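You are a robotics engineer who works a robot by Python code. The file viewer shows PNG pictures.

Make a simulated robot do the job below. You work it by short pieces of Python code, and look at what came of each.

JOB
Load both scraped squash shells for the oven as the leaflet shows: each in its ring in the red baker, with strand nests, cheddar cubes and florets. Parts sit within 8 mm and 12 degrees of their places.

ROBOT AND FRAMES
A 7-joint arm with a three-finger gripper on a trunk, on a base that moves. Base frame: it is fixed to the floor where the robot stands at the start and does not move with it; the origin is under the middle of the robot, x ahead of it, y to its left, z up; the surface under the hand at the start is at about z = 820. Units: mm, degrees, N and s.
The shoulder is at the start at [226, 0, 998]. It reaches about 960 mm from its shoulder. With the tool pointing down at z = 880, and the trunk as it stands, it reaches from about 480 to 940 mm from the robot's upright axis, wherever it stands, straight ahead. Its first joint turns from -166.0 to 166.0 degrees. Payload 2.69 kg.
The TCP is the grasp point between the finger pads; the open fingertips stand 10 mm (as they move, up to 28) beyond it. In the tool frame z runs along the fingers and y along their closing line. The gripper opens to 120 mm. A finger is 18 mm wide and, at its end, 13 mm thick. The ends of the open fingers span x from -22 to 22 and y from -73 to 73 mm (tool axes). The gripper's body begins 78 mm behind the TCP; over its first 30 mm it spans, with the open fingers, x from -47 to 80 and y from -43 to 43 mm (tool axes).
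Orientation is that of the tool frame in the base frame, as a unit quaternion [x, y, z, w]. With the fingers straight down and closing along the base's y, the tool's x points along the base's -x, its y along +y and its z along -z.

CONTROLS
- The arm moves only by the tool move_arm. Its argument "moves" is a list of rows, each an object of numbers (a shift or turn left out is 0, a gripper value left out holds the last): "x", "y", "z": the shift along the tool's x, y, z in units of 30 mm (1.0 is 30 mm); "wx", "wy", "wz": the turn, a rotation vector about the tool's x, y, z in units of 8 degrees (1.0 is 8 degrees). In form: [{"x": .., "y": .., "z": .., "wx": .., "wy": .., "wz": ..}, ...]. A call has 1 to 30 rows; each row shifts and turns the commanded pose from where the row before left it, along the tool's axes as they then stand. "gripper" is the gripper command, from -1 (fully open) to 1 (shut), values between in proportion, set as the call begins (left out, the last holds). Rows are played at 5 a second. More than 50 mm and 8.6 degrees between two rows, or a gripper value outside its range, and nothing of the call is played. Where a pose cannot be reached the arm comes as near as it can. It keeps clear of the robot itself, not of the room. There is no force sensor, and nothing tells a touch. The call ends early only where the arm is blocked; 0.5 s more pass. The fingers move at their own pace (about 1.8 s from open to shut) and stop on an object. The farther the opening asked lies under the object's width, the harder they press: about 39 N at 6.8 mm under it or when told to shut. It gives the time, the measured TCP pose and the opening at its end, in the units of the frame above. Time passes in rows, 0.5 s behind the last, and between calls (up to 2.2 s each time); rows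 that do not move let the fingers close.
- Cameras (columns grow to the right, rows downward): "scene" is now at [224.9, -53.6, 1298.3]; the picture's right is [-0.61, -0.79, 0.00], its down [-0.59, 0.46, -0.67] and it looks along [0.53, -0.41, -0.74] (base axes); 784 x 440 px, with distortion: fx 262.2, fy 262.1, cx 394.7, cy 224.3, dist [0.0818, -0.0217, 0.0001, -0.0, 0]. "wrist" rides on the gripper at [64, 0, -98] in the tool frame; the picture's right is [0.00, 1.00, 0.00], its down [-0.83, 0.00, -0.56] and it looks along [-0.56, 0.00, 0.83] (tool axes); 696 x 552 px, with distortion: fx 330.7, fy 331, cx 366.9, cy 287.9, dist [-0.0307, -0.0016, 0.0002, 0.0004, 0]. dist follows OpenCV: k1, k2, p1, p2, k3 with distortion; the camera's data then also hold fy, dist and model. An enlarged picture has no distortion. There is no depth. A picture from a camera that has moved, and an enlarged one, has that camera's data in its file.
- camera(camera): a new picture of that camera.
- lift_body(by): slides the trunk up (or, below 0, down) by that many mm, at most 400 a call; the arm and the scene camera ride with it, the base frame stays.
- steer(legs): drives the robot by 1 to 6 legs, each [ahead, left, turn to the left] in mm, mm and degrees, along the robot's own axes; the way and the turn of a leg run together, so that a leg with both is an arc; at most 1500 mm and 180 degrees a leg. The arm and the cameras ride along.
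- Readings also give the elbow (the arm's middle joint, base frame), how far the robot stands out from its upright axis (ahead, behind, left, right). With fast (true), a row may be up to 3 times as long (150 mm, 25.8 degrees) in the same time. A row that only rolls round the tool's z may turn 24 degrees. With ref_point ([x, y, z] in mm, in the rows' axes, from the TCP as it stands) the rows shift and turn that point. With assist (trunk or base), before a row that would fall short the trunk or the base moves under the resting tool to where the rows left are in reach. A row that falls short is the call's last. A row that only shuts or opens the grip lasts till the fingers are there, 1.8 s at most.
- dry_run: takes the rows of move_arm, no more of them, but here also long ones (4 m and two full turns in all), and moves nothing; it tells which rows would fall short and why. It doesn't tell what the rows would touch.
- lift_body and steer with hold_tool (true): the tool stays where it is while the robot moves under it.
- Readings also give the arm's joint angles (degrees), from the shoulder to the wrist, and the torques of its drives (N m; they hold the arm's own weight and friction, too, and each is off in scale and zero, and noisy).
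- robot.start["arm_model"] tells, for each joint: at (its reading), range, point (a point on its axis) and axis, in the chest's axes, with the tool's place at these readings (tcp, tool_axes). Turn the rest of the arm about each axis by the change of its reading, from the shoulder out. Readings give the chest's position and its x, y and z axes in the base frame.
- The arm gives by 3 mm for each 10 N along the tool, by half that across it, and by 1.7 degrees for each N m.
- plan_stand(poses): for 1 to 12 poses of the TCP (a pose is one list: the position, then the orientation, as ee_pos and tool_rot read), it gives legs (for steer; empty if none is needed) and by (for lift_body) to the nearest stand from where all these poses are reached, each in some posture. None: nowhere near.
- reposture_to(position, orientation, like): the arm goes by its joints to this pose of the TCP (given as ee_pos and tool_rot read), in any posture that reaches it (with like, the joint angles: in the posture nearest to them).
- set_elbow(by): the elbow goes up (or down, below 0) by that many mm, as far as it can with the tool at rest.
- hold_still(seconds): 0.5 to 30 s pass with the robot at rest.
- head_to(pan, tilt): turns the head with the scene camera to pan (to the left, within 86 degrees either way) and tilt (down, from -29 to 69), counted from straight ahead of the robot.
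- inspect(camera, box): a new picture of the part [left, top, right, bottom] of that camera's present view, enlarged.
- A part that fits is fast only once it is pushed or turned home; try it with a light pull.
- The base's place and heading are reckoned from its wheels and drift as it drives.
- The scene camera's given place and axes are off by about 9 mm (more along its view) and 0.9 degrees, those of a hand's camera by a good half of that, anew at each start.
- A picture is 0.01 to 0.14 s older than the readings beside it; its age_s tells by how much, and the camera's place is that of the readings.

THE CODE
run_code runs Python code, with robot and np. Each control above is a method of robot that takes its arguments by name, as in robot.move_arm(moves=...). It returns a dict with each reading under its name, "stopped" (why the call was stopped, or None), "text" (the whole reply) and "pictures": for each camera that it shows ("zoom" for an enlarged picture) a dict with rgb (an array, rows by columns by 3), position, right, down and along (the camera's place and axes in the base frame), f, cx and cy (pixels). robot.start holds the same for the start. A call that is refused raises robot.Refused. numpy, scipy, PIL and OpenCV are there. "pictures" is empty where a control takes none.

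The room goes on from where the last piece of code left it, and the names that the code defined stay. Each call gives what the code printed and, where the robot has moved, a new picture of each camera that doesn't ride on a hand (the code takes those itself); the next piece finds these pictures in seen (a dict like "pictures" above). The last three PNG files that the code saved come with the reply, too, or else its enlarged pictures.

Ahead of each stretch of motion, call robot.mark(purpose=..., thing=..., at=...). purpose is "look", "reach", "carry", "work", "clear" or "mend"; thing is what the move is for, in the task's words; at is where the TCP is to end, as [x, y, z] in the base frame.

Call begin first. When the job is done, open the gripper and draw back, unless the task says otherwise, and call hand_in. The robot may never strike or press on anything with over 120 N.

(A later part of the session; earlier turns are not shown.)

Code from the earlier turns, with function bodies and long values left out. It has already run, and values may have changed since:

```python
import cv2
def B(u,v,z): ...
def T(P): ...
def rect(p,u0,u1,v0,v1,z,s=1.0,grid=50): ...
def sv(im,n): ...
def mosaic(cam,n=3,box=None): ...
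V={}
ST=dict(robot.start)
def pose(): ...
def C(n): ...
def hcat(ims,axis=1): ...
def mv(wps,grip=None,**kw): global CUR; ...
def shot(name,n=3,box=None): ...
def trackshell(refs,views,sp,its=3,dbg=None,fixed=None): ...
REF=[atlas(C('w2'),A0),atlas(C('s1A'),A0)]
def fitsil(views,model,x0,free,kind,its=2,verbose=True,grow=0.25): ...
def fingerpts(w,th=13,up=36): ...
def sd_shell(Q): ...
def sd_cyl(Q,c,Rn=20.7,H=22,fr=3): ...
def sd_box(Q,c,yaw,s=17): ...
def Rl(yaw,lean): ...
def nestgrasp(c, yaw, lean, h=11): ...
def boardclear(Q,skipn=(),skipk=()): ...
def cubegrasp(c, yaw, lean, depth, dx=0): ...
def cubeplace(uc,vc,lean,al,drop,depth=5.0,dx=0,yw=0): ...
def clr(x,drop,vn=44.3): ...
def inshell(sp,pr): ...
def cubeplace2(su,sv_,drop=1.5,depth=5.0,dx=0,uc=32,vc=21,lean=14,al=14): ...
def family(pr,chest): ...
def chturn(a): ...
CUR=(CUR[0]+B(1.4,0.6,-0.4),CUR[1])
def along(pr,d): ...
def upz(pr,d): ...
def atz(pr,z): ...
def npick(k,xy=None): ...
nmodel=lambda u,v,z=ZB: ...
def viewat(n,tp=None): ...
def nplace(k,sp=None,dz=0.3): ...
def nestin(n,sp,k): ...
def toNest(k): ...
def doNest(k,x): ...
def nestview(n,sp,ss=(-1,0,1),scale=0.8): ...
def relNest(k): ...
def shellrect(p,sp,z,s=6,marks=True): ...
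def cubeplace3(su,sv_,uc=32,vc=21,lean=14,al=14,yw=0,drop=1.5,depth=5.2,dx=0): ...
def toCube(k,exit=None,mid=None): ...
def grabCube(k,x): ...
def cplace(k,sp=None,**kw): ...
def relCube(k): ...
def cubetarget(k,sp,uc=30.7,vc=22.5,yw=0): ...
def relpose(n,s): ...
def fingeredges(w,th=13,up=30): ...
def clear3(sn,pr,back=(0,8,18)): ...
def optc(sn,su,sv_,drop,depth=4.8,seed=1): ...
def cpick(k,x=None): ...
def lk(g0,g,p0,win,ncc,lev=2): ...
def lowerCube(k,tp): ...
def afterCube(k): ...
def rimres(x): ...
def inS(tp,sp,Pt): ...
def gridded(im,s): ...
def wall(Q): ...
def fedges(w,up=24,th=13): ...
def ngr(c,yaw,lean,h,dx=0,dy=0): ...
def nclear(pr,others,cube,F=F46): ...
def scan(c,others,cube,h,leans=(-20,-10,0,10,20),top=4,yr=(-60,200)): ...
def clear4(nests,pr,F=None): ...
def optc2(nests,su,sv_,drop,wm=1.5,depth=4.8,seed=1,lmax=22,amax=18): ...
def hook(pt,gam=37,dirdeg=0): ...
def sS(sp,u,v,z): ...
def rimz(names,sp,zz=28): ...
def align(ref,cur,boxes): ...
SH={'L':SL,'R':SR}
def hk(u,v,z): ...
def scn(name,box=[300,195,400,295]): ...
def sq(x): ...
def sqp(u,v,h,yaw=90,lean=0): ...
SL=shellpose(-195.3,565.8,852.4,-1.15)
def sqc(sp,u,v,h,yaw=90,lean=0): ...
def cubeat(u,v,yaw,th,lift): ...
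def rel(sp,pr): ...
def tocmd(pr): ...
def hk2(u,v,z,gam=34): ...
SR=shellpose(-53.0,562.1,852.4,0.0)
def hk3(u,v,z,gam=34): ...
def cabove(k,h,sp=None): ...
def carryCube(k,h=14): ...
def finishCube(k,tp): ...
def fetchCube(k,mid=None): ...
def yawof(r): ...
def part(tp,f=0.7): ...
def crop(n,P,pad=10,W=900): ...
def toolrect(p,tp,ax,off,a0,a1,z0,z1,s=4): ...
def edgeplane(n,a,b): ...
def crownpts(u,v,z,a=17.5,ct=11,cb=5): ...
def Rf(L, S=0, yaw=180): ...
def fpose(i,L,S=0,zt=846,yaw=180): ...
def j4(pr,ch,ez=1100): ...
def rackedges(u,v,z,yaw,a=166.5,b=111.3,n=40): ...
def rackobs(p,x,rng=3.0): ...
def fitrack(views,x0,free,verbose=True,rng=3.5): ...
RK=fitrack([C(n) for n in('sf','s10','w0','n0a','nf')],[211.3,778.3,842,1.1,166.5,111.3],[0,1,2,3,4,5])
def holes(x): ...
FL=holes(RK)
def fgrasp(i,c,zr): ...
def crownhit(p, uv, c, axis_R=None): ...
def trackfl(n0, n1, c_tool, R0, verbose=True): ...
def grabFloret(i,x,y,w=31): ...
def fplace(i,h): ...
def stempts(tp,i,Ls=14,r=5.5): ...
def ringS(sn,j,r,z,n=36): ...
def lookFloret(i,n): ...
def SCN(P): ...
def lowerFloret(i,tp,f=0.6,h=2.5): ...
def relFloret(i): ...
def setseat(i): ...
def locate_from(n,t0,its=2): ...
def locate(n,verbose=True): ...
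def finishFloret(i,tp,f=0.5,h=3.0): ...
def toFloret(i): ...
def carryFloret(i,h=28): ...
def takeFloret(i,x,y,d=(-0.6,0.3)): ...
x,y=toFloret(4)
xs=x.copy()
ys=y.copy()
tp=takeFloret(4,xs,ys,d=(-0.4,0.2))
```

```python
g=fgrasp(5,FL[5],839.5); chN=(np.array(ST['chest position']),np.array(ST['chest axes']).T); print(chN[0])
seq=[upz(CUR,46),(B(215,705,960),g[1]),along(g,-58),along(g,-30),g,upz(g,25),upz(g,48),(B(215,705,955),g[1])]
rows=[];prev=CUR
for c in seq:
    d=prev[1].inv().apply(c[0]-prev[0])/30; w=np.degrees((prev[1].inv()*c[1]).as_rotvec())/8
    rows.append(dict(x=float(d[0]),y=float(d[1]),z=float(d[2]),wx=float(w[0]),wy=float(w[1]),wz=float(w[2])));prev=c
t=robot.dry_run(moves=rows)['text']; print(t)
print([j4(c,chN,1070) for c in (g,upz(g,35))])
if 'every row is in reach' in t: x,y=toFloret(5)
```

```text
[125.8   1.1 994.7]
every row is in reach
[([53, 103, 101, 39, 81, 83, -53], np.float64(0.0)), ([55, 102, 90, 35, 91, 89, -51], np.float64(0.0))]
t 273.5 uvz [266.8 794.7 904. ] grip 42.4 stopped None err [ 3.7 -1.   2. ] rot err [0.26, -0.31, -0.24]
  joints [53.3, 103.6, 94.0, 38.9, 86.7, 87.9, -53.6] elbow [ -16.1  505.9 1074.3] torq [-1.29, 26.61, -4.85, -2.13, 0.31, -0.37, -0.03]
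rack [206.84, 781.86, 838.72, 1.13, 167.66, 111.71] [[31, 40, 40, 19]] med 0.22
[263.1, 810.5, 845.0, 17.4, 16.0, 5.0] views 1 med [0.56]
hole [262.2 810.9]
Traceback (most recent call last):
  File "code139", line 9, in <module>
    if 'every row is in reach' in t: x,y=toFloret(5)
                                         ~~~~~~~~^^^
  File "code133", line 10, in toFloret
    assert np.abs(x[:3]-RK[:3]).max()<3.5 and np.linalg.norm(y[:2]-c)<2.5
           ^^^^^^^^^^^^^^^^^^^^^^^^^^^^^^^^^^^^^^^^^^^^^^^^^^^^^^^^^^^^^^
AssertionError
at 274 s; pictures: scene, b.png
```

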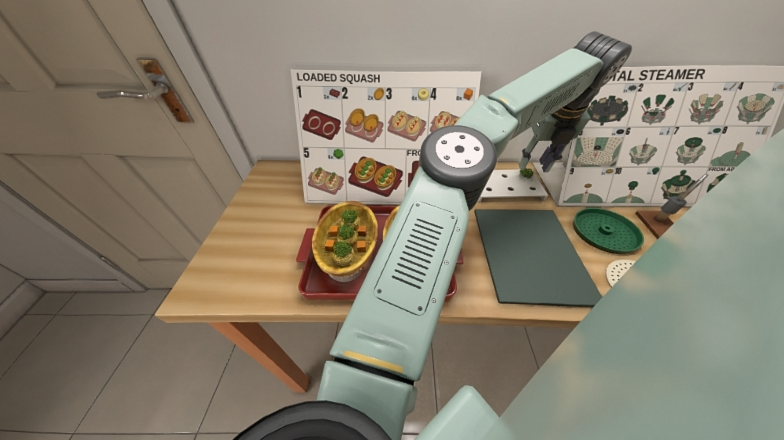

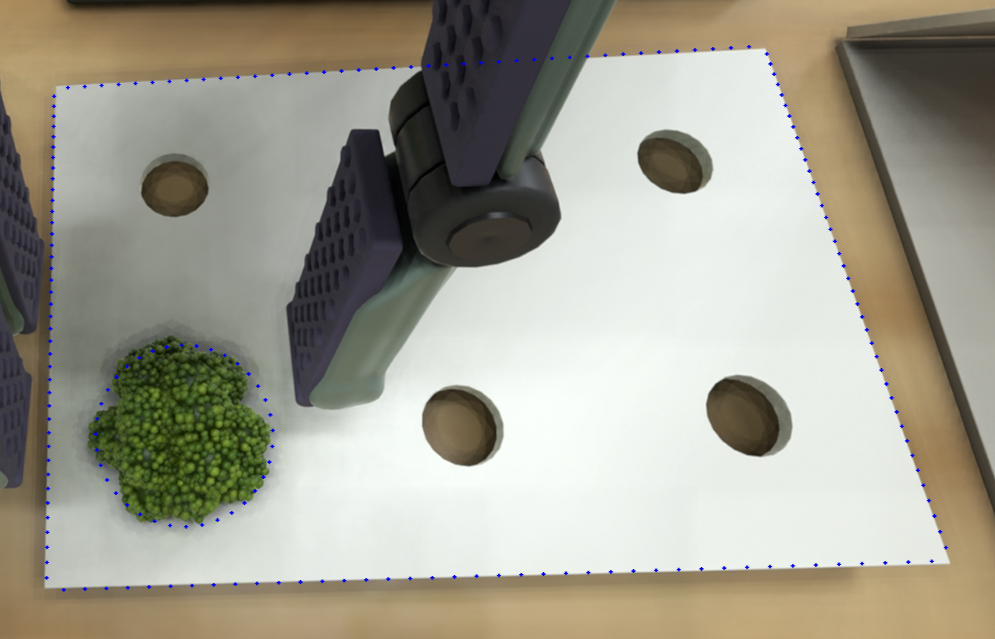

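```python
x=fitrack([viewat('fa5')],[206.84,781.86,838.72,*RK[3:]],[0,1,2,3]); print(holes(x)[5])
xs=np.array([207.7,781.6,838.4,*RK[3:]]); ys=np.array([*holes(xs)[5],0,0,0,0])+[0.6,-0.3,0,0,0,0]
tp=takeFloret(5,xs,ys,d=(-0.4,0.2))
```

```text
rack [206.89, 781.93, 838.75, 0.76, 167.66, 111.71] [[31, 40, 40, 19]] med 0.01
[262.4 810.6]
t 274.9 uvz [263.  806.1 873.1] grip 42.4 stopped None err [1.8 1.3 2.9] rot err [0.29, -0.2, -0.23]
  joints [53.2, 101.1, 94.9, 38.1, 87.6, 85.4, -52.8] elbow [ -14.1  513.2 1058.6] torq [-0.64, 25.58, -4.74, -2.67, 0.2, -0.31, 0.09]
rack [208.24, 780.41, 837.09, 1.13, 167.66, 111.71] [[30, 40, 40, 15]] med 0.20
hole in tool [-1.5  0.8 27.3] tip above rack 6.4
t 275.7 uvz [263.3 805.8 873.4] grip 36.4 stopped None err [2.2 1.1 3.2] rot err [0.03, -0.14, 0.21]
  joints [53.0, 101.1, 94.8, 38.4, 87.5, 85.3, -52.5] elbow [ -18.2  511.  1061.9] torq [-1.09, 24.75, -4.51, -1.61, 0.14, -0.13, -0.01]
track fb5 fc5 229 shift [-1.  -0.  -0.2] turn [-0.1  0.  -0.1] stem tip shift [-1.  -0.  -0.2] med 0.01
seat [-3.2 -0.7 33.3]
t 279.2 uvz [-52.2 601.3 939. ] grip 36.4 stopped None err [ 2.4 -1.   2.3] rot err [0.05, 0.13, -0.25]
  joints [-14.8, 105.6, 70.0, 121.0, 77.5, 90.9, -71.3] elbow [-397.4  412.  1103. ] torq [-0.35, 14.0, -7.04, -4.76, 0.21, -0.17, 0.02]
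locate fd5 [55, 57] tool-cmd [ 1.7 -0.4  0.9] med 0.34
track fb5 fd5 217 shift [-1.1 -0.  -0.4] turn [ 0.  -0.1 -0.2] stem tip shift [-1.  -0.  -0.4] med 0.02
seat in shell [ 1.3 44.3 52.1] nest (-0.3, 44.6)
at 279 s; pictures: scene, c.png
```

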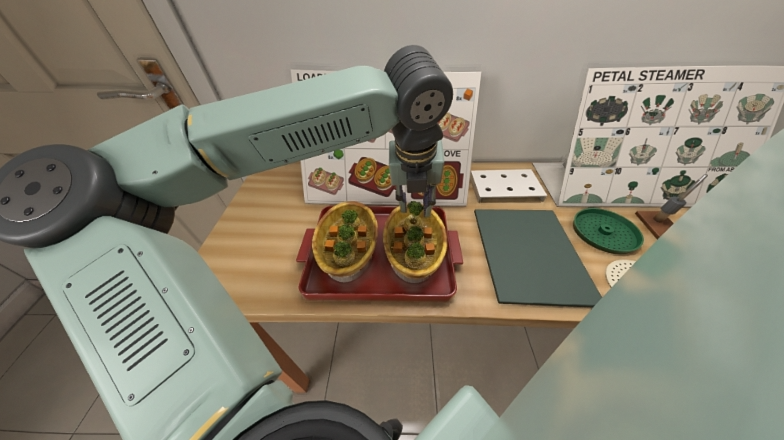

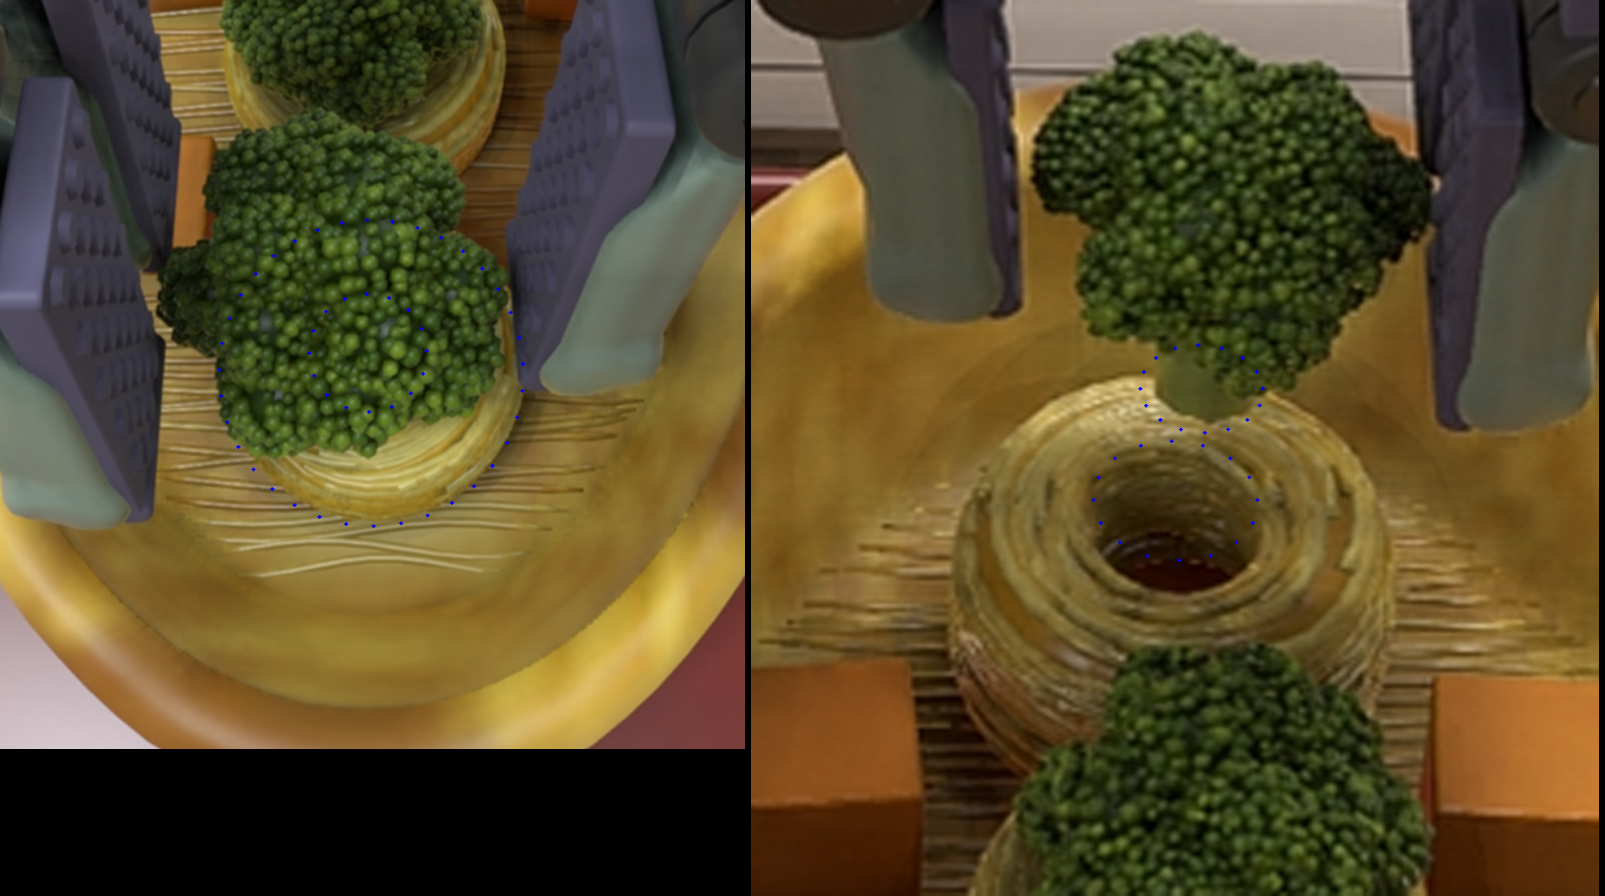

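```python
print(finishFloret(5,(CUR[0]+B(1.8,1.0,0.9),tp[1]),f=1.0,h=2.0))
```

```text
t 280.6 uvz [-55.8 600.3 912.6] grip 36.4 stopped None err [ 0.7 -1.   2.8] rot err [0.05, 0.13, -0.25]
  joints [-15.5, 104.0, 73.0, 123.3, 80.3, 88.8, -72.0] elbow [-402.   410.5 1091.4] torq [-1.34, 13.47, -7.18, -3.81, 0.37, -0.27, -0.01]
locate fe5 [41, 38] tool-cmd [ 1.  -0.2  1.1] med 0.34
track fb5 fe5 218 shift [-1.1 -0.1 -0.5] turn [-0.  -0.1 -0.2] stem tip shift [-1.  -0.1 -0.5] med 0.02
seat in shell [-1.1 43.4 25.4] nest (-0.3, 44.6)
clear [ 5.4 11.7 50.6  9.5]
t 281.2 uvz [-55.9 600.3 912.6] grip 42.2 stopped None err [ 0.6 -1.1  2.8] rot err [0.05, 0.13, -0.25]
  joints [-15.5, 104.0, 73.0, 123.3, 80.3, 88.8, -72.0] elbow [-402.   410.5 1091.4] torq [-0.71, 13.59, -7.28, -4.08, 0.28, -0.2, -0.01]
track fb5 ff5 222 shift [-1.2 -0.  -4.3] turn [-0.2  0.2 -1. ] stem tip shift [-1.2 -0.1 -4.3] med 0.02
True
at 281 s; pictures: scene, c.png
```

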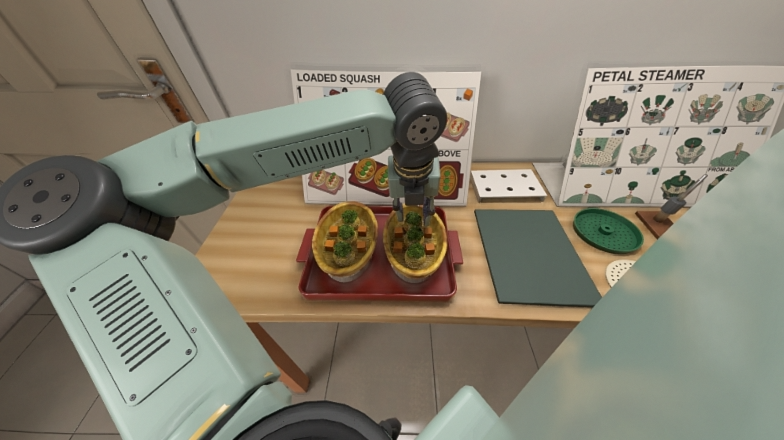

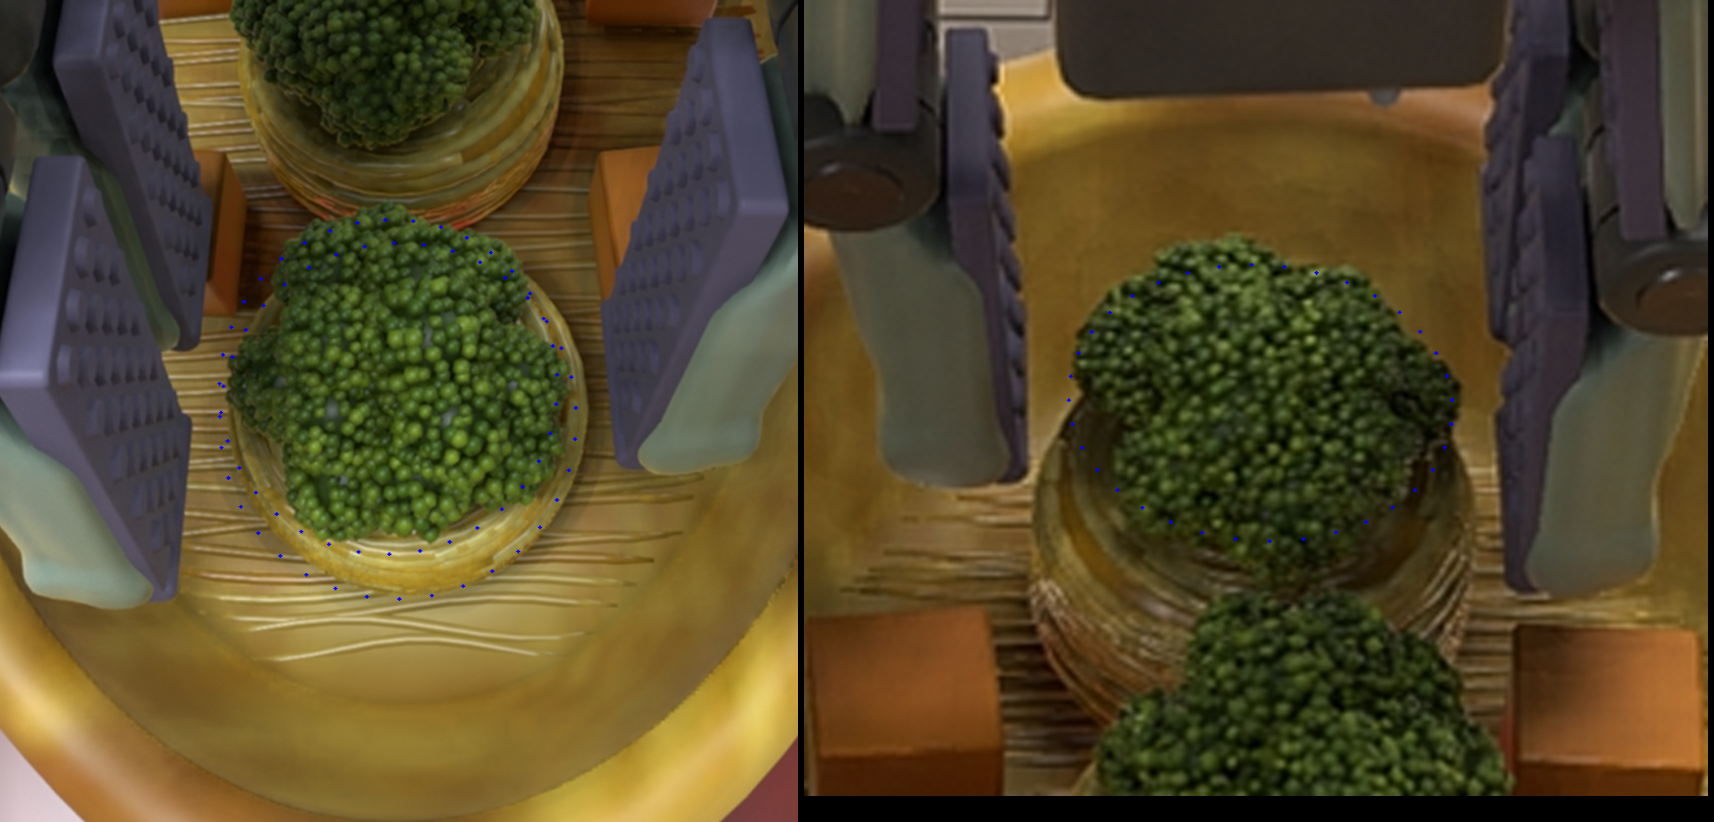

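```python
end=(B(-115,545,1045),Rf(10,0))
robot.mark(purpose='clear',thing='the loaded squash shells',at=end[0].tolist())
mv([upz(CUR,48)],acc=2.0,endslow=1.0)
mv([(*upz(CUR,30),20),end],grip=120,acc=1.5,endslow=2.5)
shot('end',3); tp=locate('end')
V['send']=mosaic('scene',6,[290,180,470,305]); V['send']['extra']=V['s1']['extra']
sv(hcat([shellrect(viewat('end',tp),SL,16.4,5),shellrect(viewat('end',tp),SR,16.4,5)]),'c.png')
sv(cv2.resize(V['send']['rgb'],None,fx=1.6,fy=1.6,interpolation=cv2.INTER_CUBIC),'d.png')
```

```text
t 282.0 uvz [-54.7 600.6 959.9] grip 42.2 stopped None err [ 1.8 -0.8  2.1] rot err [0.05, 0.13, -0.25]
  joints [-14.9, 107.4, 68.0, 119.0, 75.1, 92.1, -70.1] elbow [-392.5  407.2 1113.3] torq [-1.63, 13.61, -7.24, -4.51, 0.22, -0.13, 0.03]
t 283.4 uvz [-113.8  545.5 1048.6] grip 120.2 stopped None err [1.2 0.5 3.6] rot err [-0.09, 0.23, 0.02]
  joints [-24.0, 111.6, 54.0, 117.6, 62.3, 104.2, -65.8] elbow [-416.5  354.6 1147.1] torq [-0.2, 12.44, -5.95, -6.14, 0.16, -0.15, 0.03]
locate end [148, 121] tool-cmd [1.5 1.5 2. ] med 0.23
at 283 s; pictures: scene, c.png, d.png
```

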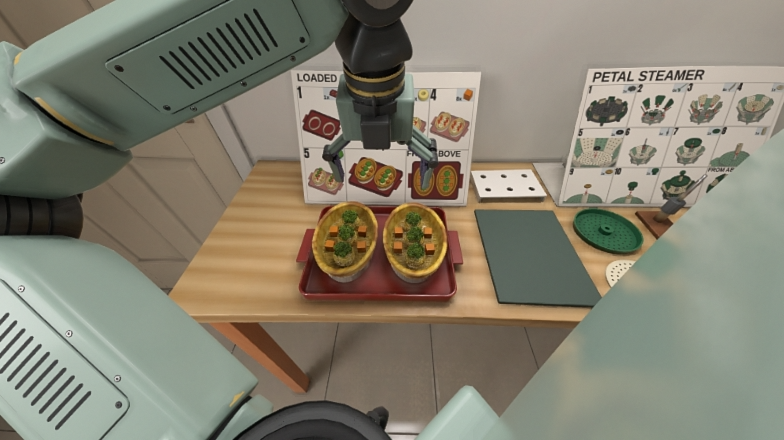

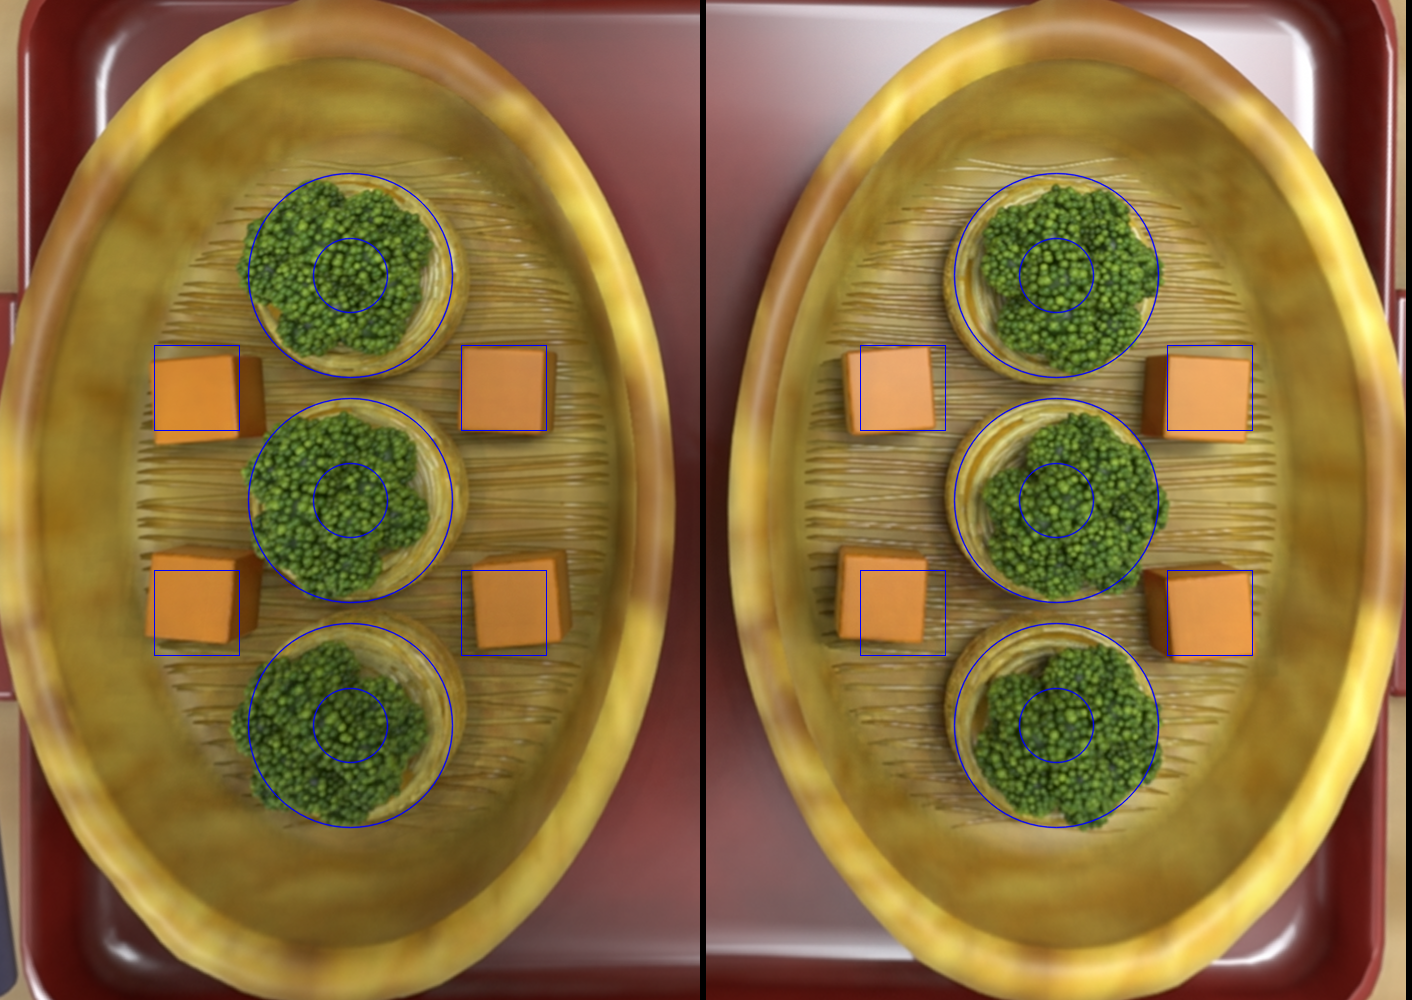

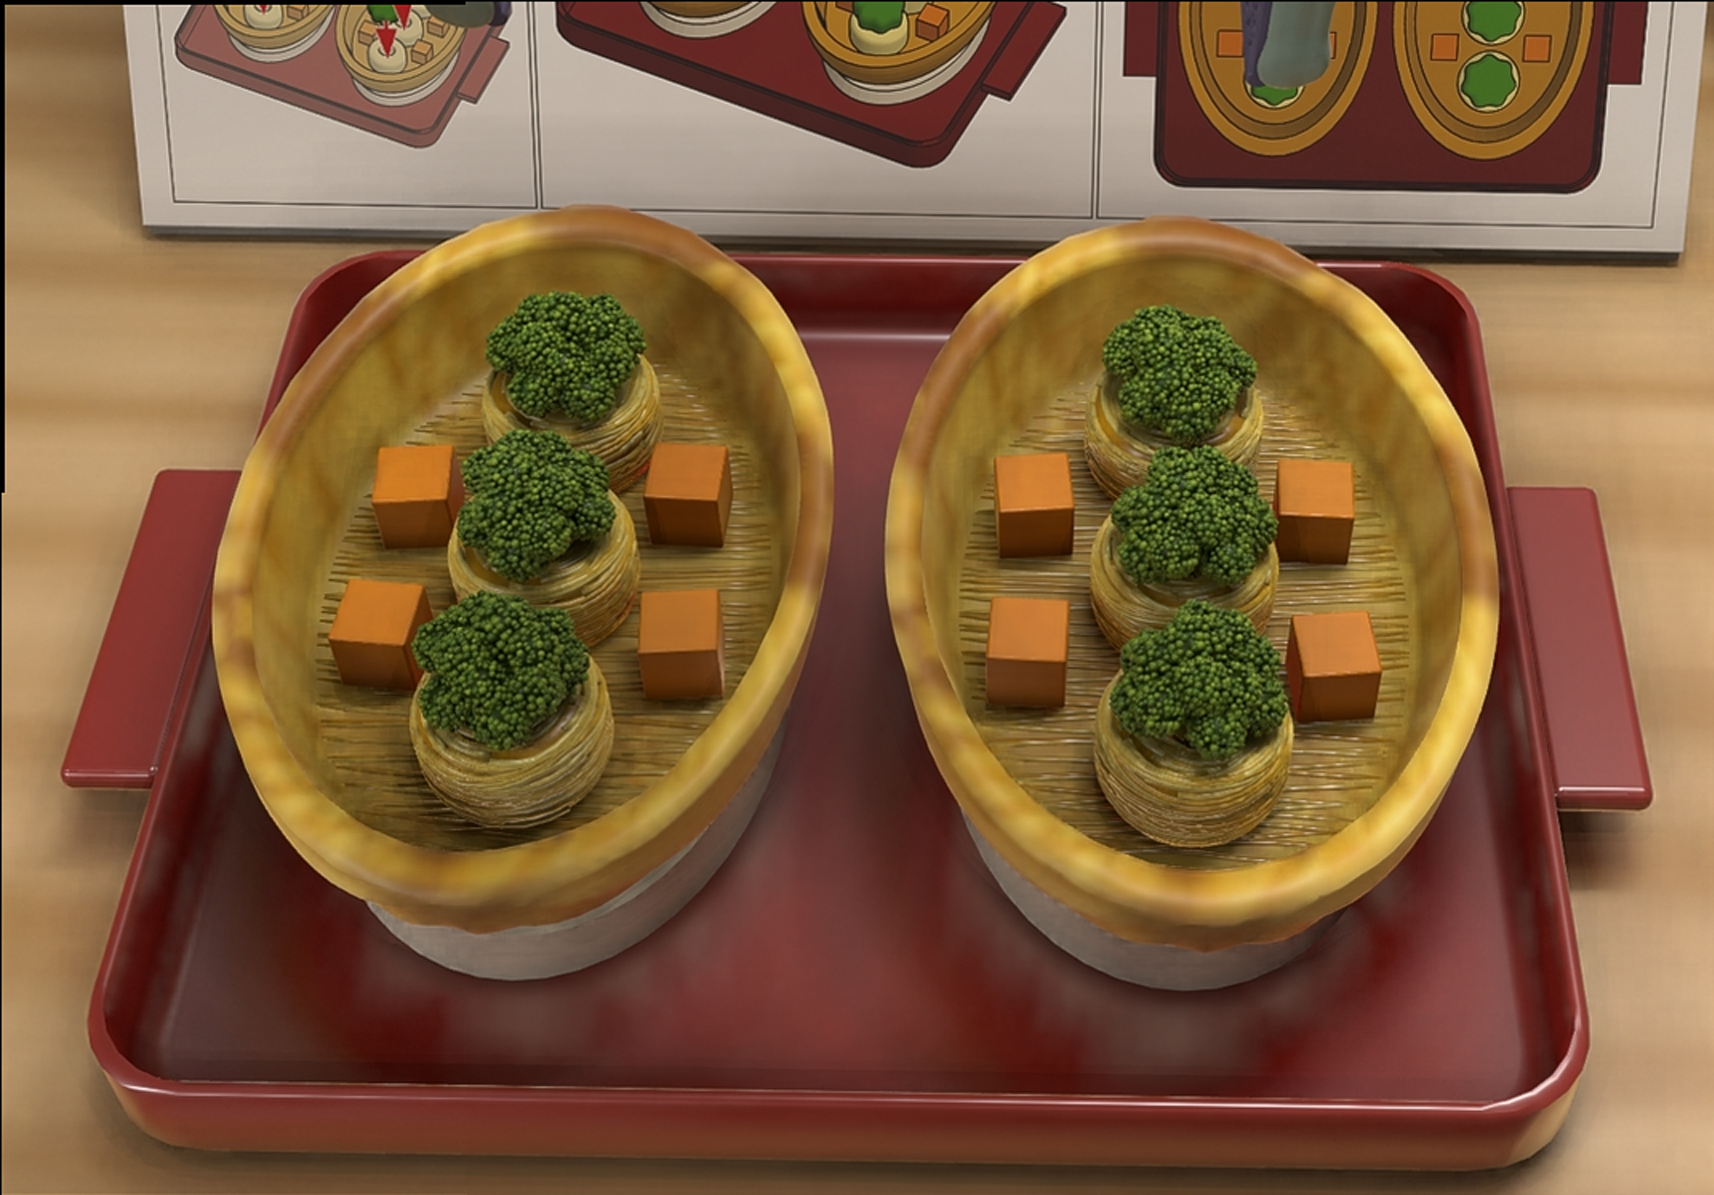

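```python
for sp in(SL,SR): trackshell(REF,[C('send'),viewat('end',tp)],sp)
for sn in 'LR':
    for j,v in enumerate((45,0,-45)):
        c=T(sS(SH[sn],0,v,28.5)); y=fitsil([viewat('end',tp)],crownpts,[*c,17.4,16,5],[0,1],'floret',grow=0.08,verbose=False); print(sn,j,'floret off',np.round(y[:2]-c[:2],1))
V['sr2']=mosaic('scene',6,[468,158,560,208]); V['sr2']['extra']=V['s1']['extra']; fitrack([C('sr2')],RK,[0,1,3])
V['sall']=mosaic('scene',3,[440,50,780,330]); V['sall']['extra']=V['s1']['extra']
sv(np.vstack([rect(C(n),60,620,420,880,825,2,grid=0) for n in('s1','sall')]),'d.png')
```

```text
shell [-195.4  565.9  852.3] rot(u,v,z) [-0.28, -0.02, -1.03] n [67, 105] med 0.15
shell [-52.7 562.  851.8] rot(u,v,z) [-0.07, 0.12, 0.04] n [66, 99] med 0.14
L 0 floret off [ 0.9 -0.1]
L 1 floret off [1.2 0.7]
L 2 floret off [-0.2  1.4]
R 0 floret off [-0.3 -1.3]
R 1 floret off [ 0.7 -1.2]
R 2 floret off [-0.2  1.1]
rack [207.71, 779.47, 840.97, 0.94, 167.66, 111.71] [[40, 40, 40, 40]] med 0.13
at 283 s; pictures: d.png
```

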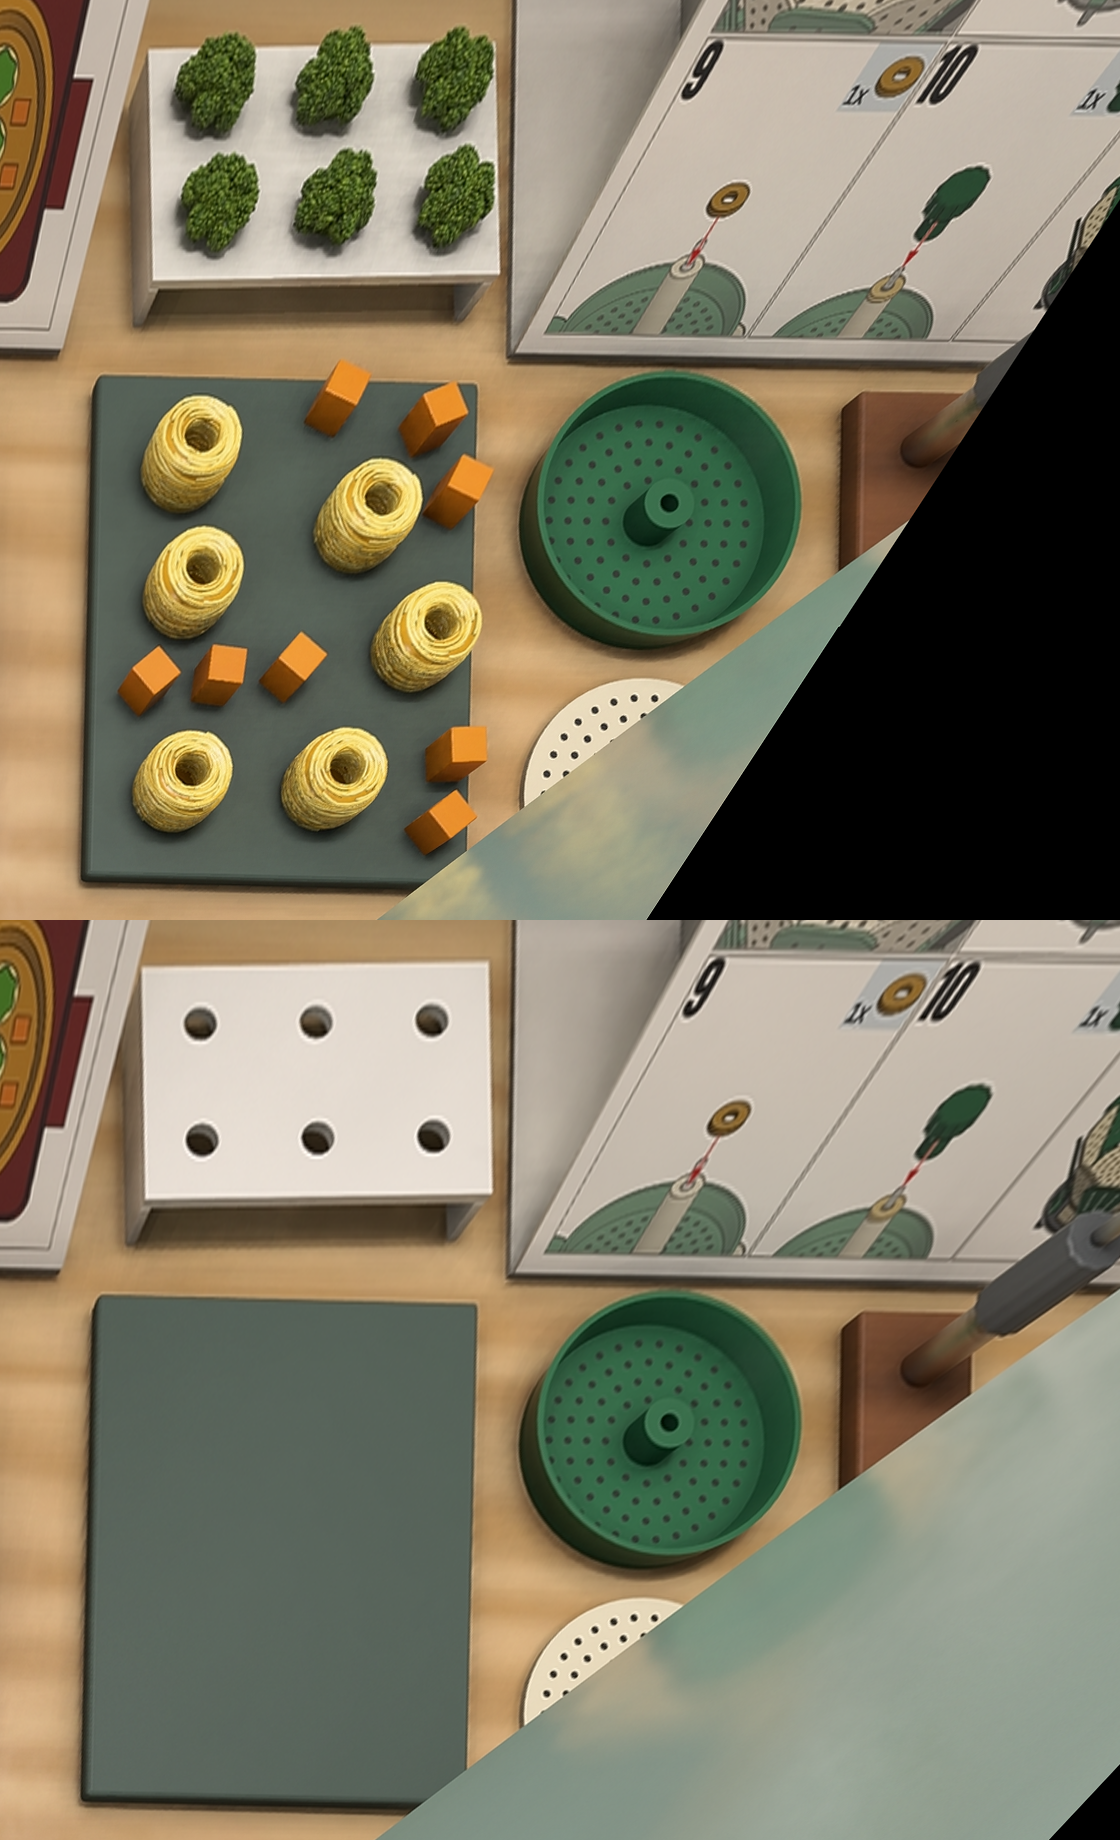

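Request:
hand_in()

```text
Handed in.
```

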